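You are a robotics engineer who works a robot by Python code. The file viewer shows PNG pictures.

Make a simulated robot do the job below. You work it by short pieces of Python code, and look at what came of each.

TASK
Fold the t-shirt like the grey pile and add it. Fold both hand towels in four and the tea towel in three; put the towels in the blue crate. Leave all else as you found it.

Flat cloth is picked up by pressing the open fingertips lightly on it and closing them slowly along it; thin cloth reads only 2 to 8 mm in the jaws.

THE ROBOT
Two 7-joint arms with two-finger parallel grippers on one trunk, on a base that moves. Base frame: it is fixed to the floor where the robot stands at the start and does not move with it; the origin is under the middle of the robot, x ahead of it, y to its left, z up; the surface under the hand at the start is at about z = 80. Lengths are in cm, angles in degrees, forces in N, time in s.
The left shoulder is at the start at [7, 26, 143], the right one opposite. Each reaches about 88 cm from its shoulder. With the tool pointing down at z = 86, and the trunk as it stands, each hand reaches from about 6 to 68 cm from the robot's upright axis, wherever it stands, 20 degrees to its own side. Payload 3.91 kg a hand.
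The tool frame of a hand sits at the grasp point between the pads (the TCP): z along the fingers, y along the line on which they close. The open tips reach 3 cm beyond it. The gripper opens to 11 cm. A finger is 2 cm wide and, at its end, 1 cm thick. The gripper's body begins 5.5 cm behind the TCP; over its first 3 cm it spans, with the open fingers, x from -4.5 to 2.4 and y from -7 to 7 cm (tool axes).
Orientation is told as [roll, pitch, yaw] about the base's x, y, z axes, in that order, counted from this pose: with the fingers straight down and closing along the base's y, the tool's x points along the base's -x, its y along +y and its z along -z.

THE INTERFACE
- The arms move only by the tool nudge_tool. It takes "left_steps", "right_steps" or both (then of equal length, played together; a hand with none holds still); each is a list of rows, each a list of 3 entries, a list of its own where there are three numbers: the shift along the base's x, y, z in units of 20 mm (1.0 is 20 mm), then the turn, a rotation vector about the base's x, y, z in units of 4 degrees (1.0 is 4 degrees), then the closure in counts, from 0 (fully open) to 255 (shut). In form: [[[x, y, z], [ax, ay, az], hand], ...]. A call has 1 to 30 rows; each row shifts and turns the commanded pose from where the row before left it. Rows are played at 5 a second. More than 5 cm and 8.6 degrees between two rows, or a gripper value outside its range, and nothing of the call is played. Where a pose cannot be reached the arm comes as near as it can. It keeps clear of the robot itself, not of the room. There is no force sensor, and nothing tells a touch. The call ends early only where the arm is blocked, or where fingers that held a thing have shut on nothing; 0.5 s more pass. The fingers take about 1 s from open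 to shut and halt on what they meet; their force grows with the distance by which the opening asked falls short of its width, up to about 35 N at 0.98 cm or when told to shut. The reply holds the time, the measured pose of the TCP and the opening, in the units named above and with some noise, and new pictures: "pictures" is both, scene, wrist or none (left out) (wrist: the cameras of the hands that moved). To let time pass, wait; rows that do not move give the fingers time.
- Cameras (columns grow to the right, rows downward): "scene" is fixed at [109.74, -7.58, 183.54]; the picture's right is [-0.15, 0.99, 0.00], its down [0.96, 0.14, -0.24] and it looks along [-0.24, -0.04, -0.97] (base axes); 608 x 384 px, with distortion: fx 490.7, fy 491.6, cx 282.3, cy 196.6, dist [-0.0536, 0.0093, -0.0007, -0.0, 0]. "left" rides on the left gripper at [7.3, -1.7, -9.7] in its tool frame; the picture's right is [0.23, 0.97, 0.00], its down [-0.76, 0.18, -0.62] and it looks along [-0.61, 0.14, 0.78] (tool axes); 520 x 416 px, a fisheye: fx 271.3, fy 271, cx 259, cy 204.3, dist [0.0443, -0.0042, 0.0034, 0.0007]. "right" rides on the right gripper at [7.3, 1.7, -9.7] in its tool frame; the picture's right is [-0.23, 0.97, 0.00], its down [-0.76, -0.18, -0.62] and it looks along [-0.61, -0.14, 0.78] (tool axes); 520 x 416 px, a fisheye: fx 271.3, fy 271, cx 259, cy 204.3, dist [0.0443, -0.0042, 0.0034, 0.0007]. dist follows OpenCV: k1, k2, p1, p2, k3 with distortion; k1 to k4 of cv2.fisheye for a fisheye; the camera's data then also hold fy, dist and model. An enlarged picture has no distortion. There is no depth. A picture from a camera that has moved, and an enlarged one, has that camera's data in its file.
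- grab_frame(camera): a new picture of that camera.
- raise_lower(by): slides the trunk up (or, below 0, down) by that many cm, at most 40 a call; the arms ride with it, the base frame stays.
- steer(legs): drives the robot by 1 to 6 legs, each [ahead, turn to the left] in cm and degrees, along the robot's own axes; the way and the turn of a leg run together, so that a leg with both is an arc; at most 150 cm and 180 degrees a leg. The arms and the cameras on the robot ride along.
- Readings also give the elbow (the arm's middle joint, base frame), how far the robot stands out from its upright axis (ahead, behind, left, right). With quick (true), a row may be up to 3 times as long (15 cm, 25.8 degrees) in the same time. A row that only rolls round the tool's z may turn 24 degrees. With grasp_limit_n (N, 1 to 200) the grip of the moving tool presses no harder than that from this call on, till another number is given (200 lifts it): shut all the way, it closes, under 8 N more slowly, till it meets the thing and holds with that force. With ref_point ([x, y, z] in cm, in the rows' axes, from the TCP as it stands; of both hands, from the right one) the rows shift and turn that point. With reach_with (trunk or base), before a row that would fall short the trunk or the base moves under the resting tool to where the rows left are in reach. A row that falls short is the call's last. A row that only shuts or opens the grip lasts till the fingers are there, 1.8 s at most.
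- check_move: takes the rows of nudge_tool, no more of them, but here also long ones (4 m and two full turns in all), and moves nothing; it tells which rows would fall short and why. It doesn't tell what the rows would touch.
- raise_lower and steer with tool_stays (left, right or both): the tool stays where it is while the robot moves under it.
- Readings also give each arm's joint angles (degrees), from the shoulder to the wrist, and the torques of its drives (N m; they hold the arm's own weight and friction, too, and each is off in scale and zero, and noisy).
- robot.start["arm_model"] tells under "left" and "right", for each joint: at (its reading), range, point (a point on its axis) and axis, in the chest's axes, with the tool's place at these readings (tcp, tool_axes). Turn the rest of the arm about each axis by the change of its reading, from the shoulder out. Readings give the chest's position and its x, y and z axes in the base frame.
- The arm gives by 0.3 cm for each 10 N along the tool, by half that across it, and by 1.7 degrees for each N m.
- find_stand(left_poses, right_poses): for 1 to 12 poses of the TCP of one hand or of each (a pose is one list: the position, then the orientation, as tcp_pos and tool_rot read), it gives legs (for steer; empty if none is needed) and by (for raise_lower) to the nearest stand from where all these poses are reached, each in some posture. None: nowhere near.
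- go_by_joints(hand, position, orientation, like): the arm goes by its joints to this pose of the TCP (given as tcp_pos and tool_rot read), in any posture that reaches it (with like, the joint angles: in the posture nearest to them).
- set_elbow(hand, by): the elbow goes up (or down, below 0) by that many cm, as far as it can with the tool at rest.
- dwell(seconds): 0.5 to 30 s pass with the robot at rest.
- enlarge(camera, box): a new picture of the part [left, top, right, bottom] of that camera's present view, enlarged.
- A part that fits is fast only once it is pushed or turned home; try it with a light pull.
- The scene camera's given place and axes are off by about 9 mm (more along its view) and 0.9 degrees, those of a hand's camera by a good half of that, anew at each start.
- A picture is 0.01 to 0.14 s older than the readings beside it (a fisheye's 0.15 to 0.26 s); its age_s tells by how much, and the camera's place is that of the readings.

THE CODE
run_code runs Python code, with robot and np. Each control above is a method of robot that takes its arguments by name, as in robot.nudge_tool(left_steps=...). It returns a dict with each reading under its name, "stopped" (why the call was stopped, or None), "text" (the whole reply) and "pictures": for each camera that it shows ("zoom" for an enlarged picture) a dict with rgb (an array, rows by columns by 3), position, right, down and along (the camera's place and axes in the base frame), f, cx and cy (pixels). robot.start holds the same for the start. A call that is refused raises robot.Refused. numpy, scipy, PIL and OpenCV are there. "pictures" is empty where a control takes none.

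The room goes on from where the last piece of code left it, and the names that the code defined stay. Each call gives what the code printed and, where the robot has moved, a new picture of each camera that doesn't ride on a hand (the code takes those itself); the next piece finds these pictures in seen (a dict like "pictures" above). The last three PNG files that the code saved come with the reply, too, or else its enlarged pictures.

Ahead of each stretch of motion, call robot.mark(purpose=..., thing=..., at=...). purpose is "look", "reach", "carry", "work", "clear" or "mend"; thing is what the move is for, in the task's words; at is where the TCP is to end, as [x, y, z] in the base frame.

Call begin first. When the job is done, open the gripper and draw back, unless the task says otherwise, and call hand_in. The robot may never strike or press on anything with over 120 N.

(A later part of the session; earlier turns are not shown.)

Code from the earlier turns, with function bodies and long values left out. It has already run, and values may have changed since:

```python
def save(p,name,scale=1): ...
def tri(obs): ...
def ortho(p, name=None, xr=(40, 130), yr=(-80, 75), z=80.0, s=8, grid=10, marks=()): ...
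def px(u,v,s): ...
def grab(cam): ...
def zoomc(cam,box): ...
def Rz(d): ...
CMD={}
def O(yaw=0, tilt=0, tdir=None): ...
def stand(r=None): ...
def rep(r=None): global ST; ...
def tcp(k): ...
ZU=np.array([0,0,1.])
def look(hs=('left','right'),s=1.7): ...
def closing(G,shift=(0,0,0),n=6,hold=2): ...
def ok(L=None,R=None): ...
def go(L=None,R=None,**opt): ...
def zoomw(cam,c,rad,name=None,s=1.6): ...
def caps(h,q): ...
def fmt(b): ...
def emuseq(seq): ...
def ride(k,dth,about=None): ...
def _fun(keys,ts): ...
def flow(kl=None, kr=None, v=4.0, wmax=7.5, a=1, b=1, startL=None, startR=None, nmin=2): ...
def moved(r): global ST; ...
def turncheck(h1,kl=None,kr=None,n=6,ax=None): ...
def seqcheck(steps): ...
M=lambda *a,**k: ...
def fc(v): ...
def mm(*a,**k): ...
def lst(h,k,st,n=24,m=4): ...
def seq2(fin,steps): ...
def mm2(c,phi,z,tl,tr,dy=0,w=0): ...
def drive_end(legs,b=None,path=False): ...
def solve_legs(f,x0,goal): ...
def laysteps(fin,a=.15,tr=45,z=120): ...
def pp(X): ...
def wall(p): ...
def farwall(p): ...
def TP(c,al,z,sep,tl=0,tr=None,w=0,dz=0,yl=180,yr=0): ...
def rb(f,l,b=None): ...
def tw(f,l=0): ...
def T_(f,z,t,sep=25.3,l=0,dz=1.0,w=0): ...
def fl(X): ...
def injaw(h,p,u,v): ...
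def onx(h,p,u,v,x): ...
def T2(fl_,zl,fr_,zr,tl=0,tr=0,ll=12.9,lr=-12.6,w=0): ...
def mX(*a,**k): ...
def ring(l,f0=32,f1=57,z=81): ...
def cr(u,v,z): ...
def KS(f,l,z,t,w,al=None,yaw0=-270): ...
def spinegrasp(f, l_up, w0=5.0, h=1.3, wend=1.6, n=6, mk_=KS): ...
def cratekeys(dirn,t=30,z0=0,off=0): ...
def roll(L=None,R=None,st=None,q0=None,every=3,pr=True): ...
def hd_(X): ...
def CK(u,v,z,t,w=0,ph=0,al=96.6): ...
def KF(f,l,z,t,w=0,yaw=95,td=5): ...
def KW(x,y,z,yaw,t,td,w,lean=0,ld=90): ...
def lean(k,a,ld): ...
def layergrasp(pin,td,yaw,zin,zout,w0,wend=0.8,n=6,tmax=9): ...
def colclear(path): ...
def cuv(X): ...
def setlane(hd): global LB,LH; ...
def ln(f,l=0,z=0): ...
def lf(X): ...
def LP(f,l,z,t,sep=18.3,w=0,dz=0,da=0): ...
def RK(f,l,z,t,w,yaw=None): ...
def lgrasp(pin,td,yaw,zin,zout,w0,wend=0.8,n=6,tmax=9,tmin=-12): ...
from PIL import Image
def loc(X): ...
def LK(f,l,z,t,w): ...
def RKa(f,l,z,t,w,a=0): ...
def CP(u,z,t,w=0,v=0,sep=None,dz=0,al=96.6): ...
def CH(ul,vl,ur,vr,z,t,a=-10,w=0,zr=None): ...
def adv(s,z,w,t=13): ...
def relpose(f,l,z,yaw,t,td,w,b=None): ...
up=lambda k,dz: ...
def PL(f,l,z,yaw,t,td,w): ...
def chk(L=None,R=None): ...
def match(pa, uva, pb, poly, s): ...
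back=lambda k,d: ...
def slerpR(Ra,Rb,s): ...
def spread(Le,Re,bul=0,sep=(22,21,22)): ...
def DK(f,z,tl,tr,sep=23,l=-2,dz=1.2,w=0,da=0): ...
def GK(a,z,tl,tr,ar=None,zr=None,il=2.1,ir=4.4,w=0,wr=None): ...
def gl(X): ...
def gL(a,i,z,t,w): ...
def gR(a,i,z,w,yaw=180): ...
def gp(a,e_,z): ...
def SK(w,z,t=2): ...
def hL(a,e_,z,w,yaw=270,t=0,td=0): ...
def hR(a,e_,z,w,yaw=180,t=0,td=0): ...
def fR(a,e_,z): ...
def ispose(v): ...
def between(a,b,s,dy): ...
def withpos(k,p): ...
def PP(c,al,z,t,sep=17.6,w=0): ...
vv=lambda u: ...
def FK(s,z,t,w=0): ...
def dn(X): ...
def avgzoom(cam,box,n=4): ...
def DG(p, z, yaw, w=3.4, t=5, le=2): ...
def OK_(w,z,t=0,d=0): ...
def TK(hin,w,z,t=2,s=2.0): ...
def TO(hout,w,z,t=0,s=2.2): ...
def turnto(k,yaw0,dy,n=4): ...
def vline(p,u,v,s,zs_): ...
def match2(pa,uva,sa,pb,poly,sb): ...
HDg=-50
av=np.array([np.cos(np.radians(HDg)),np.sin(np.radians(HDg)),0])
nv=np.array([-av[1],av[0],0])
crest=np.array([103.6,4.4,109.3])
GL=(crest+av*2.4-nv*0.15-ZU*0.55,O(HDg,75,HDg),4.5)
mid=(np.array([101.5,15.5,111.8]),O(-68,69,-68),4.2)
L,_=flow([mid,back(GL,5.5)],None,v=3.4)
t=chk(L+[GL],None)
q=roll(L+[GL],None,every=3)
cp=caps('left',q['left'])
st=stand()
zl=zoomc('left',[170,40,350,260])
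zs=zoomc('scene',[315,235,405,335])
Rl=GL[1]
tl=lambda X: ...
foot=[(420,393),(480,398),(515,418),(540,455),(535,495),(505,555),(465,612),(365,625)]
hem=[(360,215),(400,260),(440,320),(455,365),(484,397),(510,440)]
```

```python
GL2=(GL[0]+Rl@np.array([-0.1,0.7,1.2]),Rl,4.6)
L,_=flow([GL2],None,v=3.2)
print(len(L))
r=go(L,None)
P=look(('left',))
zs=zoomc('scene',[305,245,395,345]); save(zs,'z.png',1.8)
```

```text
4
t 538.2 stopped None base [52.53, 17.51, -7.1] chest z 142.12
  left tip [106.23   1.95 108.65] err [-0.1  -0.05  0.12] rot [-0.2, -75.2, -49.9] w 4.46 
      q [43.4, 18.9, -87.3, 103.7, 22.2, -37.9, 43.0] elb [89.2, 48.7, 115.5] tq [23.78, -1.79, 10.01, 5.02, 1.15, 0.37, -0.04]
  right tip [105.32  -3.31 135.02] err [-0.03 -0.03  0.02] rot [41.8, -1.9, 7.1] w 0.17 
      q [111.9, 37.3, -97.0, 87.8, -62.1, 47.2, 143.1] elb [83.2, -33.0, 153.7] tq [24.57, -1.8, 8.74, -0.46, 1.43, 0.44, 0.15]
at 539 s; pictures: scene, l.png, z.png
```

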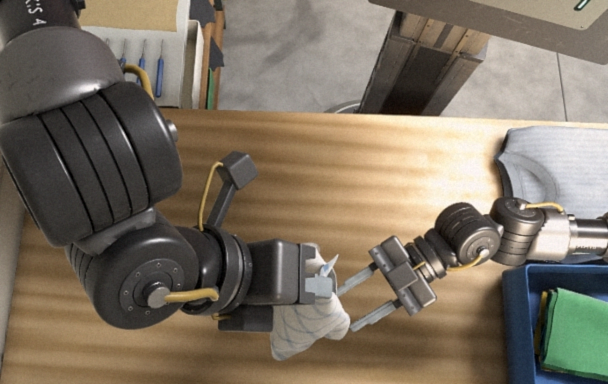

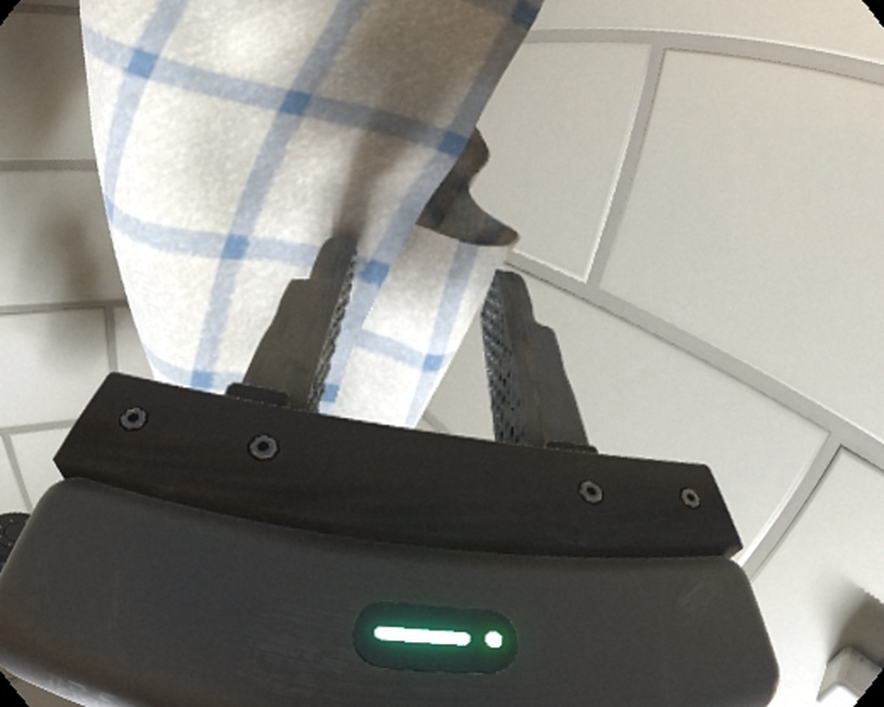

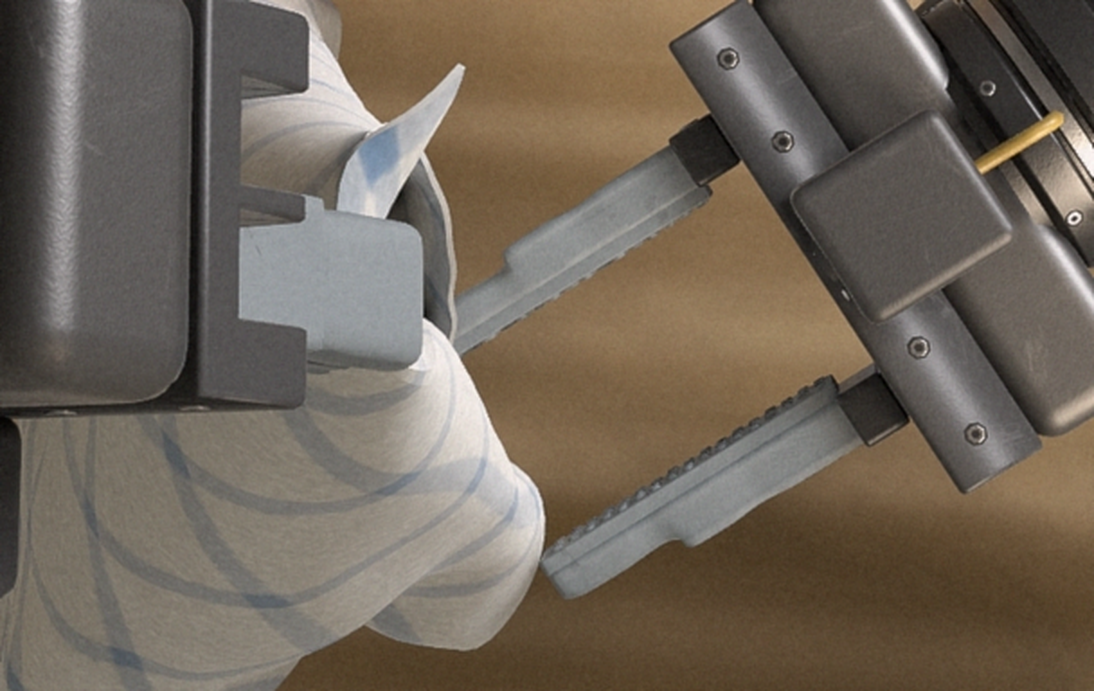

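```python
k=PL(58,-10,137.5,82,24,20,0); kr=turnto(k,15,67)
cl=CMD['left']; kend=PL(45,3,104.5,300,64,-60,3.6)
kl=[back(cl,4.5),withpos(between(cl,kend,.4,-17),ln(47,0.5,109.5)),withpos(between(cl,kend,.7,-17),ln(45,3,106.5)),kend]
L,R=flow(kl,kr,v=3.4)
t=chk(L,R); print(len(L),t); q=roll(L,R,every=4)
if 'every row' in t:
    robot.mark(purpose='mend',thing='tea towel',at=tcp(kend))
    r=go(L,R)
    P=look()
    ps=zoomw('scene',ln(55,-8,108),14,'z.png',1.6)
```

```text
14 every row is in reach
3 pair 24.1 l elb [88, 52, 115] q [42, 24, -88, 112, 26, -41, 39] sc 5.2 e 0.0 r elb [84, -31, 156] q [116, 34, -102, 88, -60, 45, 125] sc 4.0 e 0.0 wall 35.9
7 pair 30.2 l elb [87, 62, 120] q [44, 40, -92, 125, 15, -37, 45] sc 5.8 e 0.0 r elb [83, -28, 161] q [124, 28, -108, 91, -60, 37, 106] sc 5.7 e 0.0 wall 39.5
11 pair 33.5 l elb [87, 63, 122] q [47, 42, -95, 121, 6, -28, 51] sc 6.7 e 0.0 r elb [83, -23, 166] q [132, 20, -112, 100, -61, 21, 96] sc 5.5 e 0.0 wall 44.4
13 pair 33.5 l elb [88, 63, 122] q [49, 42, -96, 120, 4, -26, 53] sc 6.9 e 0.0 r elb [83, -21, 167] q [133, 18, -113, 102, -62, 17, 94] sc 5.2 e 0.0 wall 45.7
worst pair 22.0 wall 34.3
t 543.2 stopped None base [52.53, 17.51, -7.2] chest z 142.07
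  left tip [ 97.47  14.88 104.52] err [-0.08  0.03  0.02] rot [0.0, -63.8, -67.3] w 3.55 
      q [48.4, 42.8, -95.0, 120.6, 3.5, -26.6, 53.0] elb [87.8, 63.1, 122.1] tq [21.12, 4.89, 9.63, 4.26, 1.29, 0.25, 0.01]
  right tip [108.84   0.29 137.53] err [ 0.02 -0.03  0.03] rot [-21.5, -10.9, 76.4] w 0.19 
      q [134.0, 17.7, -113.7, 101.5, -61.4, 17.3, 94.9] elb [82.4, -21.1, 166.8] tq [22.45, 0.42, 6.83, -3.34, 0.57, -0.45, 0.11]
at 544 s; pictures: scene, l.png, r.png, z.png
```

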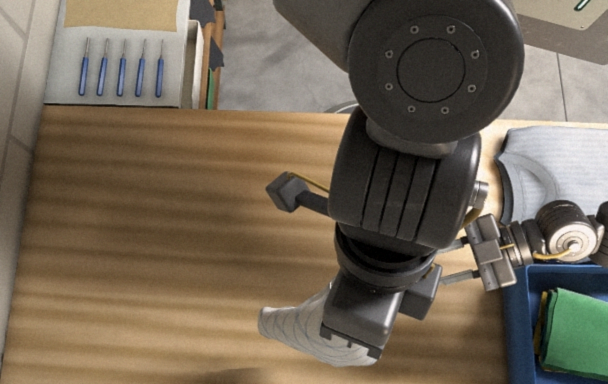

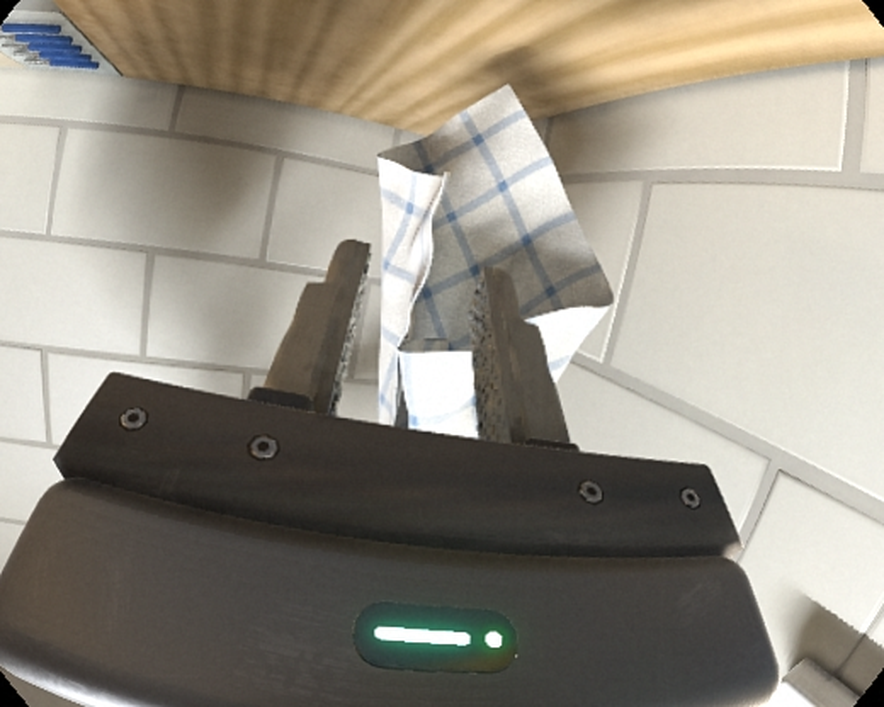

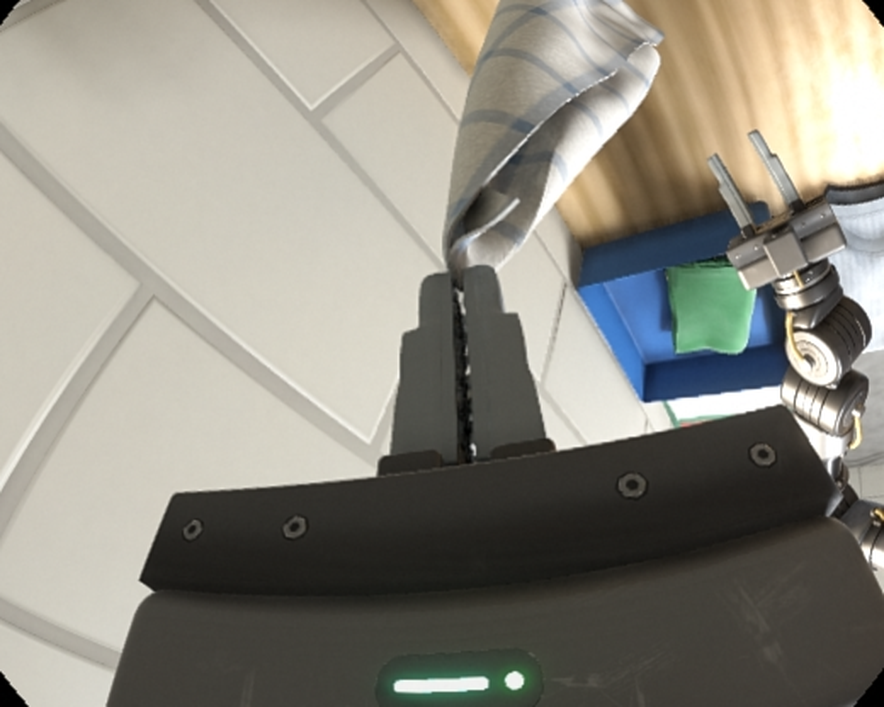

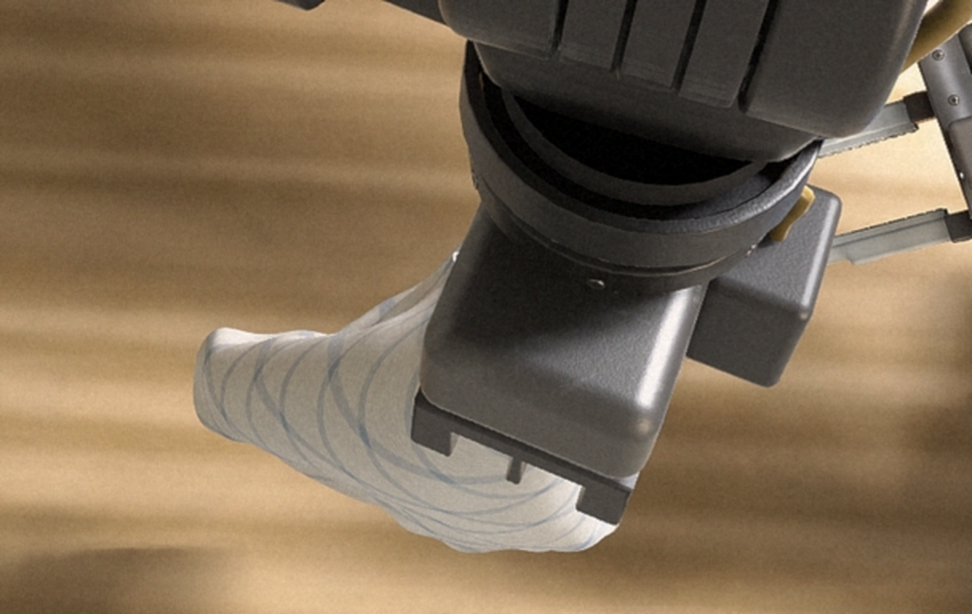

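```python
zl=zoomc('left',[200,70,300,220]); save(zl,'l.png',1.8)
zr=zoomc('right',[320,0,410,70]); save(zr,'r.png',1.8)
print(tri([(P['left'],*px(445,173,1.7)),(P['right'],*px(663,37,1.7))]))
```

```text
(array([102.00645314,   5.00488679,  98.90999186]), [np.float64(0.5116448669737762), np.float64(0.5116448669737801)])
at 547 s; pictures: l.png, r.png
```

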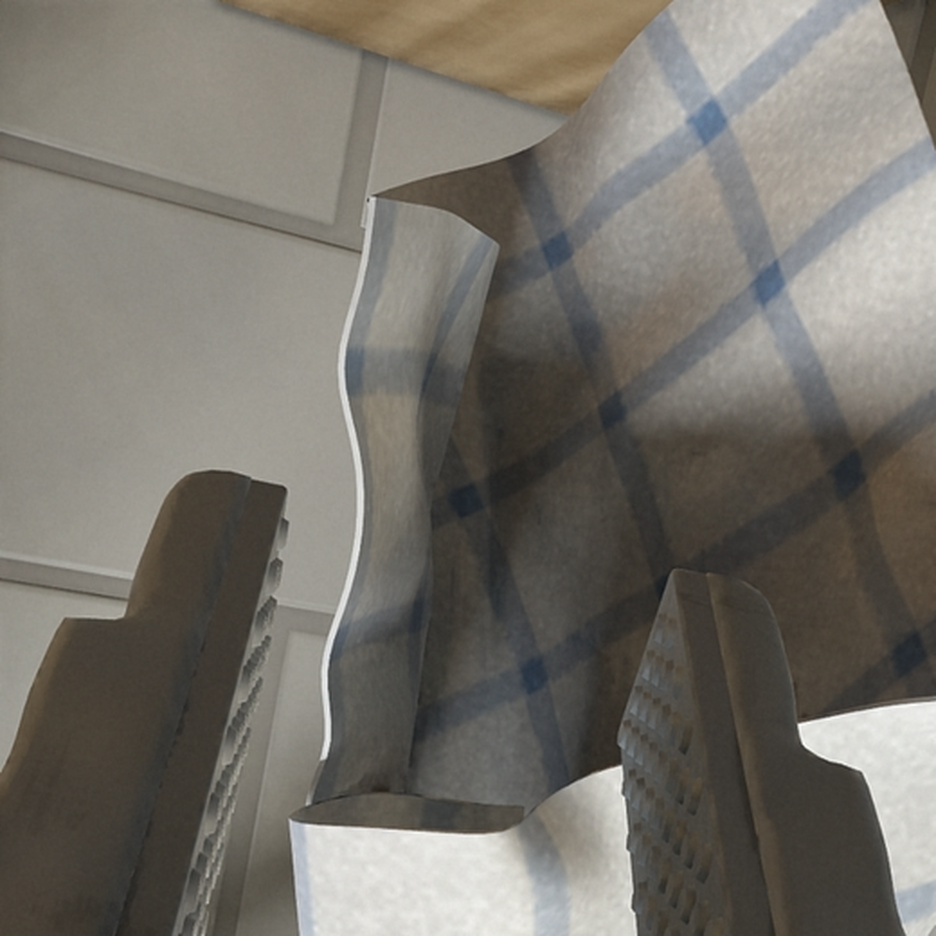

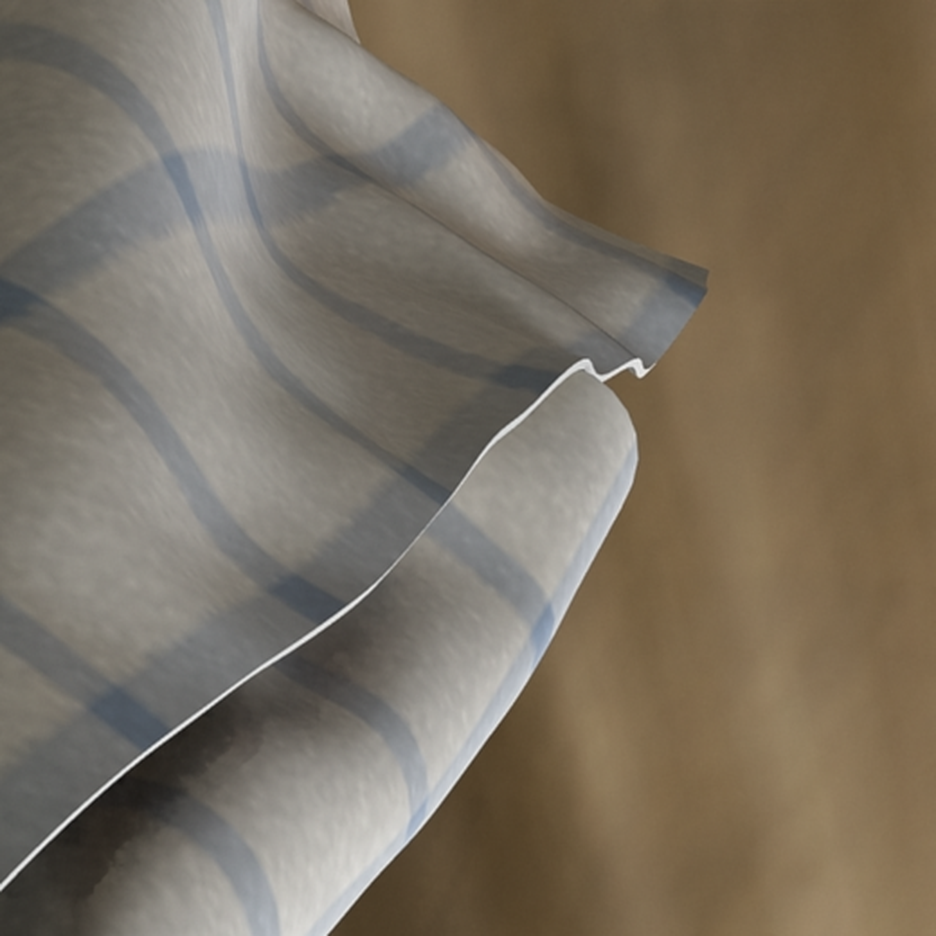

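```python
X,e=tri([(zl,*px(372,197,1.8)),(zr,*px(708,272,1.8))]); print('T2',np.round(X,1),e)
Y,e=tri([(zl,*px(487,250,1.8)),(zr,*px(450,115,1.8))]); print('stripe1 foot',np.round(Y,1),e)
import time
ims=[]
for i in range(4):
    p=grab('left'); ims.append(p['rgb'][60:230,190:320]); time.sleep(0.25)
Image.fromarray(np.hstack(ims).astype(np.uint8)).resize((1300,425),Image.BICUBIC).save('m.png')
```

```text
T2 [100.4   3.9  99.1] [np.float64(0.2313859645228469), np.float64(0.23138596452284627)]
stripe1 foot [104.2  -0.2  98.6] [np.float64(0.027365735762722262), np.float64(0.02736573576272273)]
at 548 s; pictures: m.png
```

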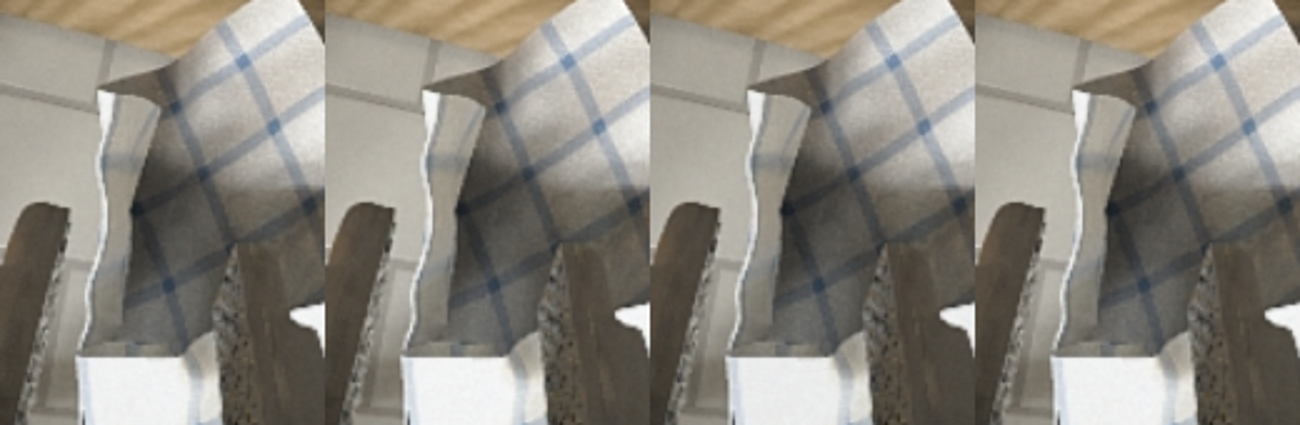

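```python
GL=(np.array([103.0,2.0,100.7]),O(-53,72,-53),4.6)
L,_=flow([back(GL,6.5),GL],None,v=2.8)
t=chk(L,None); print(len(L),t); q=roll(L,None,every=4)
robot.mark(purpose='reach',thing='tea towel',at=tcp(GL))
r=go(L,None)
P=look(('left',))
zr=zoomc('right',[310,0,450,110]); save(zr,'r.png',1.6)
```

```text
7 every row is in reach
3 pair 32.0 l elb [85, 53, 113] q [35, 25, -91, 109, 28, -34, 35] sc 5.6 e 0.0 r elb [82, -21, 167] q [134, 18, -114, 102, -61, 17, 95] sc 5.1 e 0.0 wall 46.1
6 pair 30.9 l elb [86, 49, 113] q [38, 18, -90, 97, 23, -30, 41] sc 4.9 e 0.0 r elb [82, -21, 167] q [134, 18, -114, 102, -61, 17, 95] sc 5.1 e 0.0 wall 46.1
worst pair 30.9 wall 46.1
t 549.3 stopped None base [52.53, 17.51, -7.1] chest z 142.09
  left tip [102.85   2.02 100.72] err [-0.15  0.02  0.02] rot [-0.5, -72.0, -52.3] w 4.66 
      q [37.6, 18.1, -90.5, 97.0, 23.6, -30.5, 40.9] elb [86.3, 48.6, 112.8] tq [22.01, -2.94, 9.06, 4.8, 1.08, 0.5, 0.01]
  right tip [108.73   0.29 137.53] err [-0.09 -0.03  0.03] rot [-21.5, -10.9, 76.4] w 0.19 
      q [134.0, 17.8, -113.6, 101.7, -61.4, 17.2, 95.0] elb [82.3, -21.2, 166.8] tq [21.41, 1.13, 6.02, -3.62, 0.53, -0.42, 0.04]
at 550 s; pictures: scene, l.png, r.png
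```

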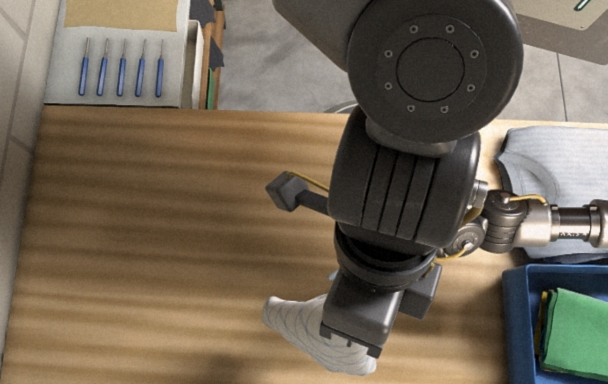

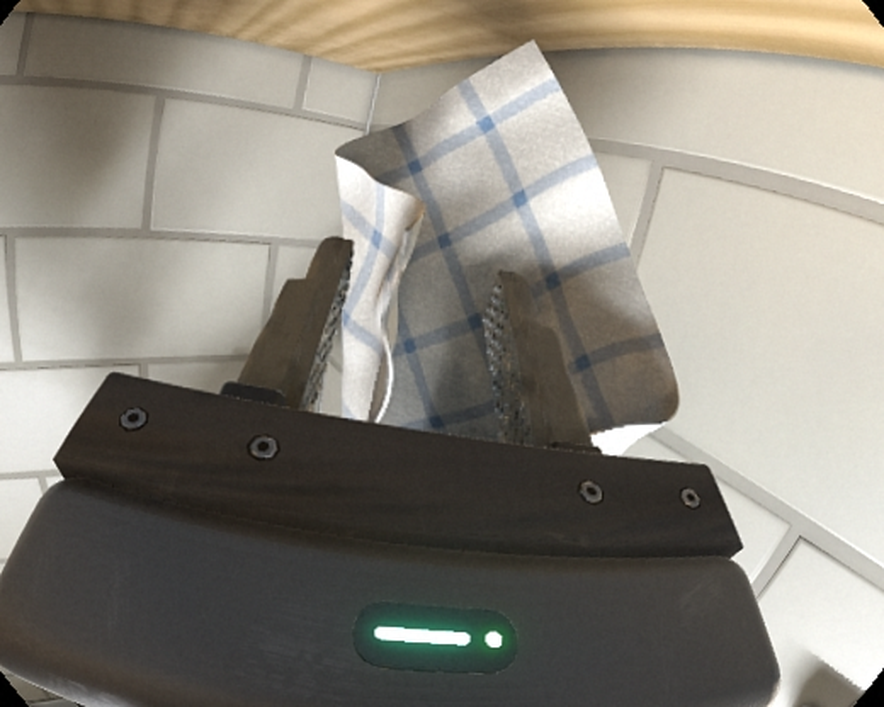

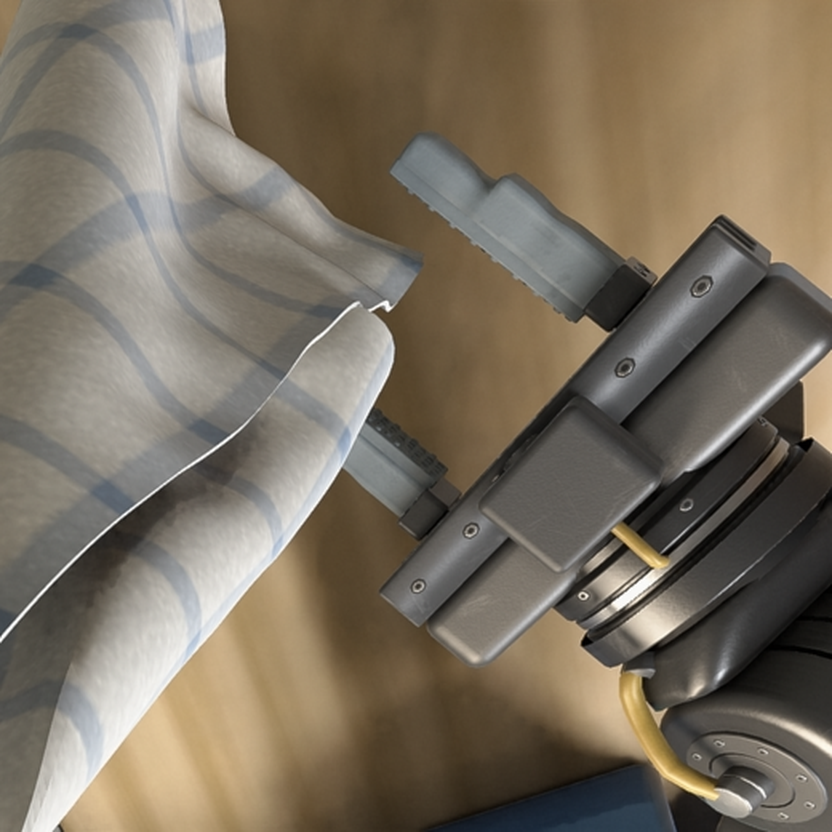

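```python
r=go(closing(GL,n=3,hold=2),None)
PH=58; fwd=ln(1,0)-ln(0,0); te=Rz(PH)@fwd; td_=Rz(PH-90)@fwd; Pl=ln(43,10.5)
def HK(s,z,tl,tr=0,sep=36.5,w=0):
    p=Pl+td_*s
    return (p+ZU*z,O(LH+PH+180,tl,LH+PH-90),w),(p-te*sep+ZU*(z+0.5),O(LH+PH+90,tr,LH+PH-90),w)
Le,Re=HK(22,110,15,0)
L0,R0_=CMD['left'],CMD['right']; d0=R0_[0]-L0[0]; d1=Re[0]-Le[0]; kl=[];kr=[]
for s in(.2,.4,.6,.8,1):
    pl_=L0[0]+(Le[0]-L0[0])*s+ZU*5*np.sin(np.pi*s)
    u0=d0/np.linalg.norm(d0);u1=d1/np.linalg.norm(d1);om=np.arccos(u0@u1); u=(np.sin((1-s)*om)*u0+np.sin(s*om)*u1)/np.sin(om)
    ll=np.interp(s,[0,.2,.8,1],[np.linalg.norm(d0),35.5,35,36.5])
    kl.append((pl_,slerpR(L0[1],Le[1],s),0)); kr.append((pl_+u*ll,slerpR(R0_[1],Re[1],s),0))
L,R=flow(kl,kr,v=3.8)
dr=[HK(20,106,12),HK(16,102,8),HK(8,93.5,0),HK(0,83.5,-10)]
L2,R2=flow([k[0] for k in dr],[k[1] for k in dr],v=3,startL=Le,startR=Re)
print(len(L),len(L2),ok(L+L2,R+R2)); q=roll(L+L2,R+R2,every=4)
```

```text
t 552.2 stopped None base [52.53, 17.51, -7.2] chest z 142.09
  left tip [102.93   2.03 100.76] err [-0.07  0.03  0.06] rot [-0.5, -71.9, -52.3] w 0.19 
      q [37.7, 18.2, -90.4, 97.1, 23.5, -30.6, 41.0] elb [86.3, 48.6, 112.9] tq [21.3, -2.97, 8.89, 4.97, 1.15, 0.44, -0.02]
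  right tip [108.77   0.29 137.52] err [-0.05 -0.03  0.02] rot [-21.5, -10.9, 76.4] w 0.19 
      q [134.0, 17.8, -113.6, 101.7, -61.4, 17.2, 95.0] elb [82.3, -21.2, 166.8] tq [20.94, 1.53, 6.16, -3.88, 0.52, -0.27, 0.1]
16 14 True
3 pair 28.1 l elb [94, 51, 122] q [56, 23, -89, 104, -11, -37, 56] sc 5.9 e 0.0 r elb [76, -29, 168] q [141, 31, -116, 110, -63, 26, 75] sc 7.0 e 0.0 wall 39.3
7 pair 27.8 l elb [100, 47, 134] q [77, 18, -89, 99, -47, -24, 66] sc 5.6 e 0.0 r elb [72, -35, 165] q [144, 44, -123, 120, -67, 29, 47] sc 8.6 e 0.0 wall 33.3
11 pair 24.1 l elb [101, 40, 141] q [88, 9, -95, 83, -62, -9, 52] sc 4.3 e 0.0 r elb [75, -38, 159] q [131, 47, -131, 128, -63, 14, 29] sc 8.6 e 0.0 wall 30.6
15 pair 23.1 l elb [100, 35, 143] q [92, 0, -102, 71, -67, -4, 39] sc 3.1 e 0.0 r elb [80, -37, 153] q [116, 43, -135, 126, -58, 0, 17] sc 7.8 e 0.0 wall 31.1
19 pair 23.0 l elb [100, 36, 139] q [86, 2, -105, 75, -67, -6, 41] sc 3.4 e 0.0 r elb [83, -35, 147] q [104, 40, -137, 129, -53, -13, 23] sc 6.9 e 0.0 wall 32.2
23 pair 22.4 l elb [100, 38, 133] q [78, 5, -109, 80, -67, -9, 43] sc 3.7 e 0.0 r elb [87, -30, 138] q [87, 30, -138, 131, -50, -32, 32] sc 5.6 e 0.0 wall 36.4
27 pair 21.3 l elb [98, 39, 127] q [69, 5, -115, 74, -65, -8, 40] sc 3.5 e 0.0 r elb [87, -25, 127] q [70, 21, -139, 122, -46, -44, 33] sc 4.6 e 0.0 wall 41.7
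29 pair 21.2 l elb [97, 38, 126] q [67, 4, -116, 72, -65, -8, 38] sc 3.4 e 0.0 r elb [87, -24, 125] q [66, 20, -140, 119, -45, -46, 33] sc 4.4 e 0.0 wall 43.0
worst pair 21.2 wall 30.5
at 552 s; pictures: scene
```

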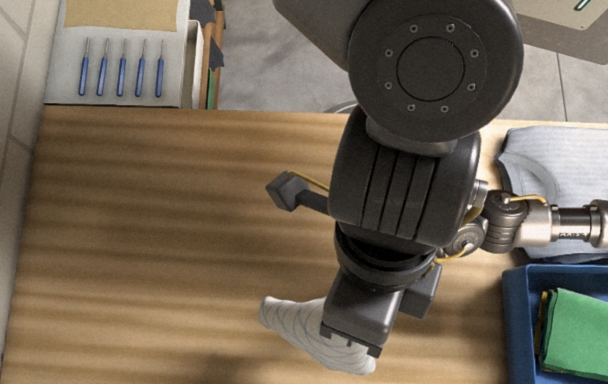

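```python
robot.mark(purpose='work',thing='tea towel',at=tcp(Le))
r=go(L,R)
P=look()
```

```text
t 555.9 stopped None base [52.53, 17.51, -7.2] chest z 141.98
  left tip [113.42   8.56 110.1 ] err [-0.14 -0.07  0.1 ] rot [15.3, 0.1, -129.1] w 0.19 
      q [92.7, 0.6, -102.7, 72.5, -67.1, -3.7, 40.5] elb [100.1, 35.3, 143.1] tq [35.18, 1.52, 10.64, -0.5, 0.25, -0.48, -0.05]
  right tip [ 90.5  -19.68 110.55] err [ 0.01 -0.03  0.05] rot [-0.1, -0.1, 140.3] w 0.17 
      q [109.6, 47.2, -124.3, 125.4, -66.4, -0.2, 16.6] elb [79.4, -38.1, 149.6] tq [19.27, -1.65, 6.15, 0.79, -0.3, 0.15, 0.02]
at 556 s; pictures: scene, l.png, r.png
```

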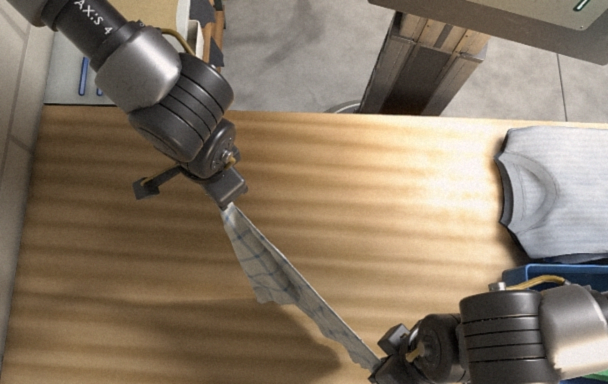

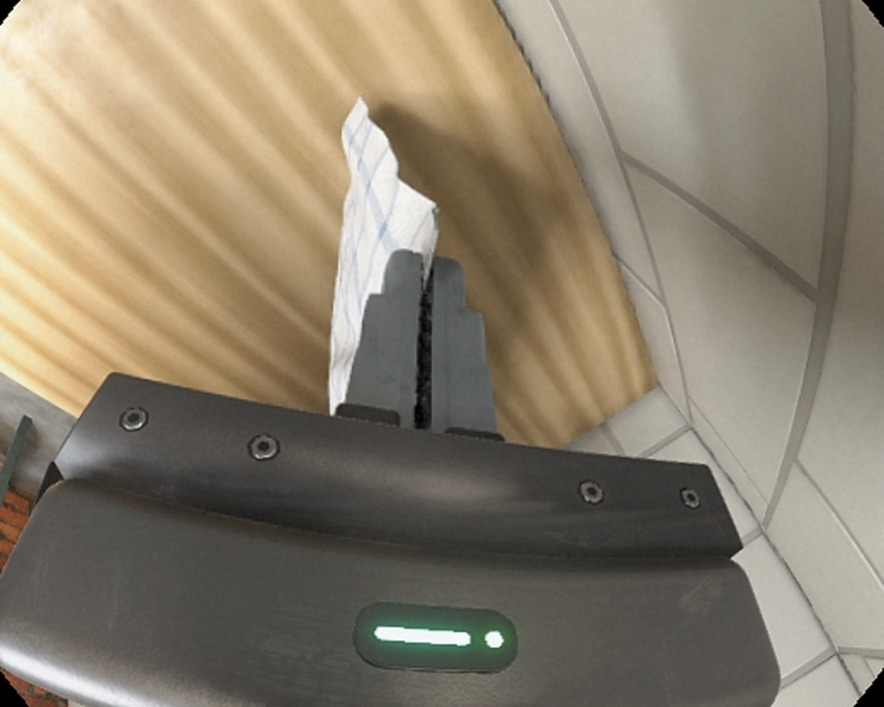

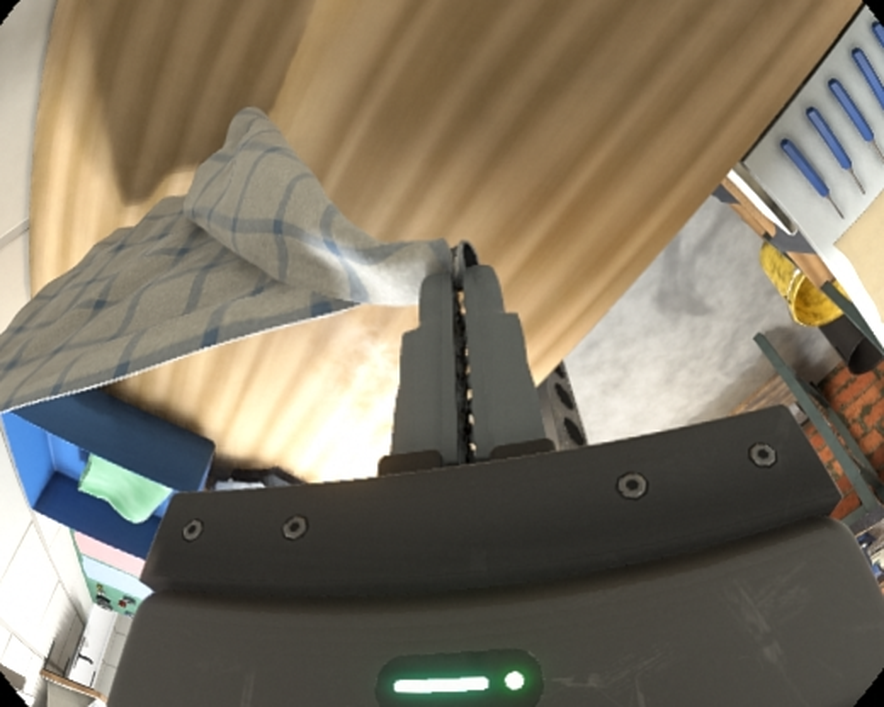

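```python
robot.mark(purpose='work',thing='tea towel',at=tcp(dr[-1][0]))
r=go(L2,R2)
P=look()
ps=grab('scene'); ortho(ps,'o.png',xr=(62,126),yr=(-32,38),z=80.2,s=13,grid=5)
```

```text
t 559.7 stopped None base [52.53, 17.51, -7.2] chest z 141.98
  left tip [96.39 22.47 83.55] err [-0.12 -0.06  0.05] rot [-9.6, -0.1, -129.3] w 0.19 
      q [66.6, 4.6, -115.7, 72.5, -64.8, -8.5, 38.6] elb [96.9, 38.6, 125.7] tq [30.21, -1.72, 8.19, 1.42, -0.3, -0.09, -0.05]
  right tip [73.47 -5.74 84.  ] err [0.03 0.01 0.  ] rot [0.0, -0.1, 140.2] w 0.17 
      q [57.9, 26.9, -124.8, 119.1, -56.8, -48.1, 29.1] elb [82.8, -27.3, 122.0] tq [14.63, 1.98, 4.27, 5.88, 0.08, -0.04, -0.01]
at 560 s; pictures: scene, l.png, r.png, o.png
```

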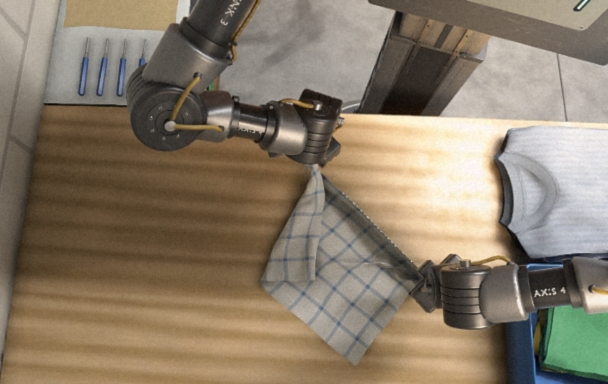

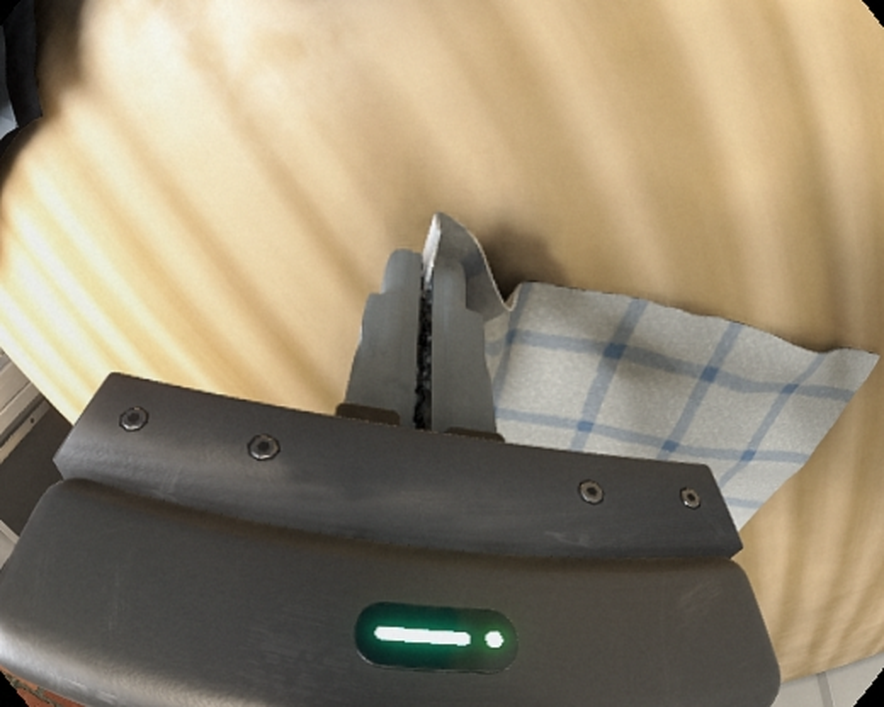

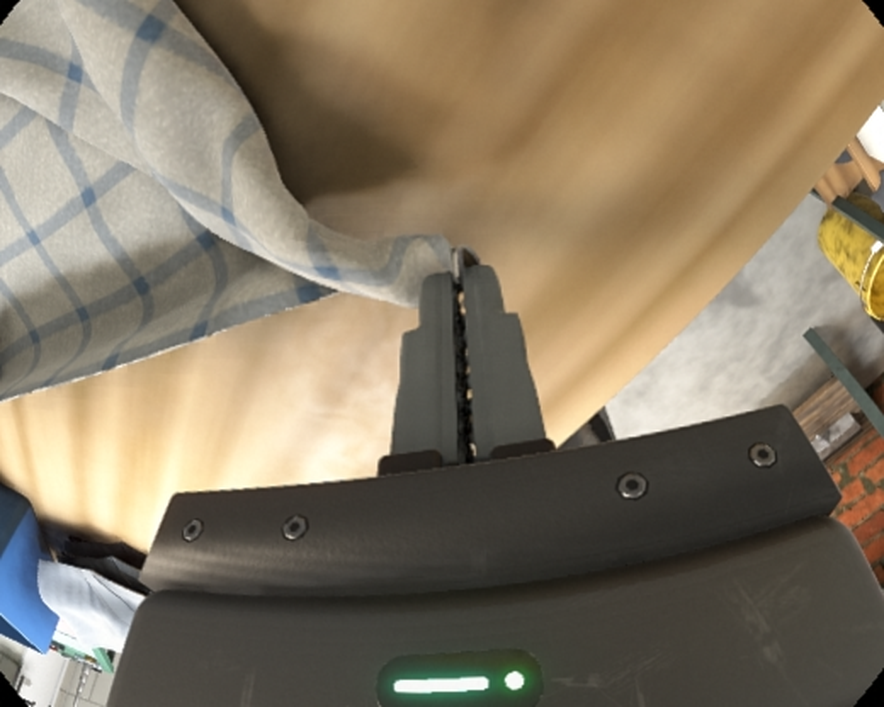

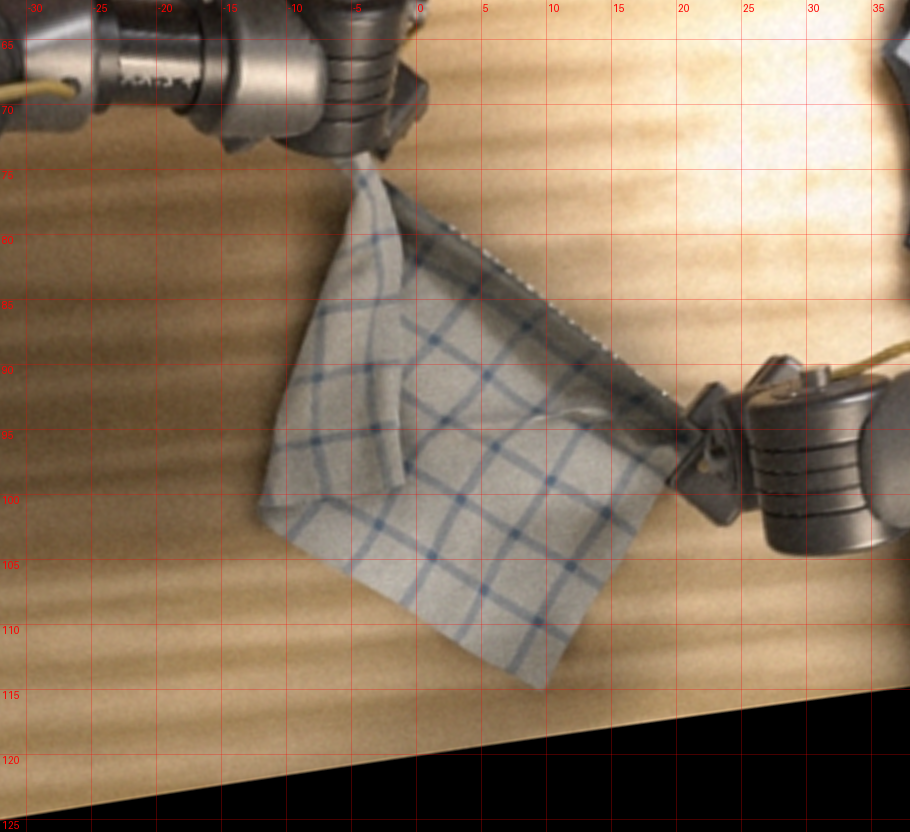

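```python
sd=np.array([np.cos(np.radians(147)),np.sin(np.radians(147)),0]); p0=CMD['left'][0].copy(); p0[2]=0; yl=LH+PH+180
def lk(s,z,t,w,dy=0): return (p0+sd*s+ZU*z,O(yl+dy,t,147),w)
p1=CMD['right'][0].copy(); p1[2]=0; yr=LH+PH+90
def rk(d,z,w): return (p1+np.array([d[0],d[1],0])+ZU*z,O(yr,0,0),w)
L=[lk(0.8,83,12,0),lk(2.2,82,15,0),lk(3.2,81.4,18,0),lk(3.6,81.3,19,1.5),lk(4.8,81.1,20,2.4),lk(6.6,81.0,21,2.6),lk(8.2,81.3,20,2.6)]
R=[rk((-0.3,0.5),83.6,0),rk((-0.8,1.4),82.8,0),rk((-1.2,2),82.3,0),rk((-1.2,2),82.3,1.6),rk((-1.2,2),82.4,3),rk((-1.2,2),83.5,3.4),rk((-1,2),85.5,3.4)]
Lh=(np.array([92.5,24.0,88.5]),O(yl+85,0,0),3.2); Rh=(np.array([104,4.5,89.5]),O(149,3,-20),3.2)
L2,R2=flow([lk(8,84.5,12,2.8,12),Lh],[rk((8,3),89.5,3.4),Rh],v=3.8,a=0,startL=L[-1],startR=R[-1])
t=chk(L+L2,R+R2); print(len(L2),t); q=roll(L+L2,R+R2,every=5)
if 'every row' in t:
    robot.mark(purpose='clear',thing='tea towel',at=tcp(L[-1]))
    go(L,R,quiet=True)
    robot.mark(purpose='reach',thing='tea towel',at=tcp(Rh))
    go(L2,R2,quiet=True)
    moved(robot.raise_lower(by=-14,tool_stays='both'))
    P=look()
    ps=grab('scene'); ortho(ps,'o.png',xr=(62,126),yr=(-32,38),z=80.2,s=13,grid=5)
```

```text
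14 every row is in reach
4 pair 20.1 l elb [95, 37, 123] q [63, 2, -118, 65, -68, 0, 35] sc 3.0 e 0.0 r elb [83, -25, 120] q [55, 23, -125, 116, -57, -50, 30] sc 3.9 e 0.0 wall 42.2
9 pair 14.9 l elb [96, 44, 124] q [64, 13, -112, 91, -69, -16, 61] sc 4.7 e 0.0 r elb [88, -24, 128] q [69, 21, -118, 117, -66, -34, 36] sc 5.7 e 0.0 wall 42.4
14 pair 10.6 l elb [96, 47, 125] q [63, 18, -105, 98, -72, -23, 98] sc 5.3 e 0.0 r elb [91, -20, 130] q [73, 14, -114, 94, -63, -20, 17] sc 5.0 e 0.0 wall 46.4
19 pair 8.7 l elb [96, 47, 124] q [62, 17, -101, 99, -75, -29, 133] sc 5.1 e 0.0 r elb [92, -13, 131] q [75, 3, -115, 71, -61, -10, 3] sc 3.5 e 0.0 wall 53.0
20 pair 8.4 l elb [96, 47, 124] q [62, 17, -101, 99, -75, -30, 134] sc 5.1 e 0.0 r elb [92, -13, 131] q [75, 3, -115, 70, -61, -9, 3] sc 3.4 e 0.0 wall 53.4
worst pair 8.4 wall 40.6
t 569.0 stopped None base [52.53, 17.51, -7.2] chest z 127.99
  left tip [92.4  24.   88.66] err [0. 0. 0.] rot [0.1, 0.2, -44.5] w 3.22 
      q [80.6, 16.3, -99.7, 119.9, -83.9, -13.8, 156.4] elb [100.1, 45.7, 121.4] tq [27.09, -1.08, 9.64, 1.21, 0.09, -0.21, -0.06]
  right tip [104.06   4.49  89.57] err [0. 0. 0.] rot [-0.6, 2.9, 148.6] w 3.36 
      q [88.9, 7.1, -107.3, 87.3, -72.6, -3.4, 14.6] elb [93.6, -15.4, 126.3] tq [24.51, -0.25, 7.68, 0.64, 0.07, -0.02, 0.15]
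at 569 s; pictures: scene, l.png, r.png, o.png
```

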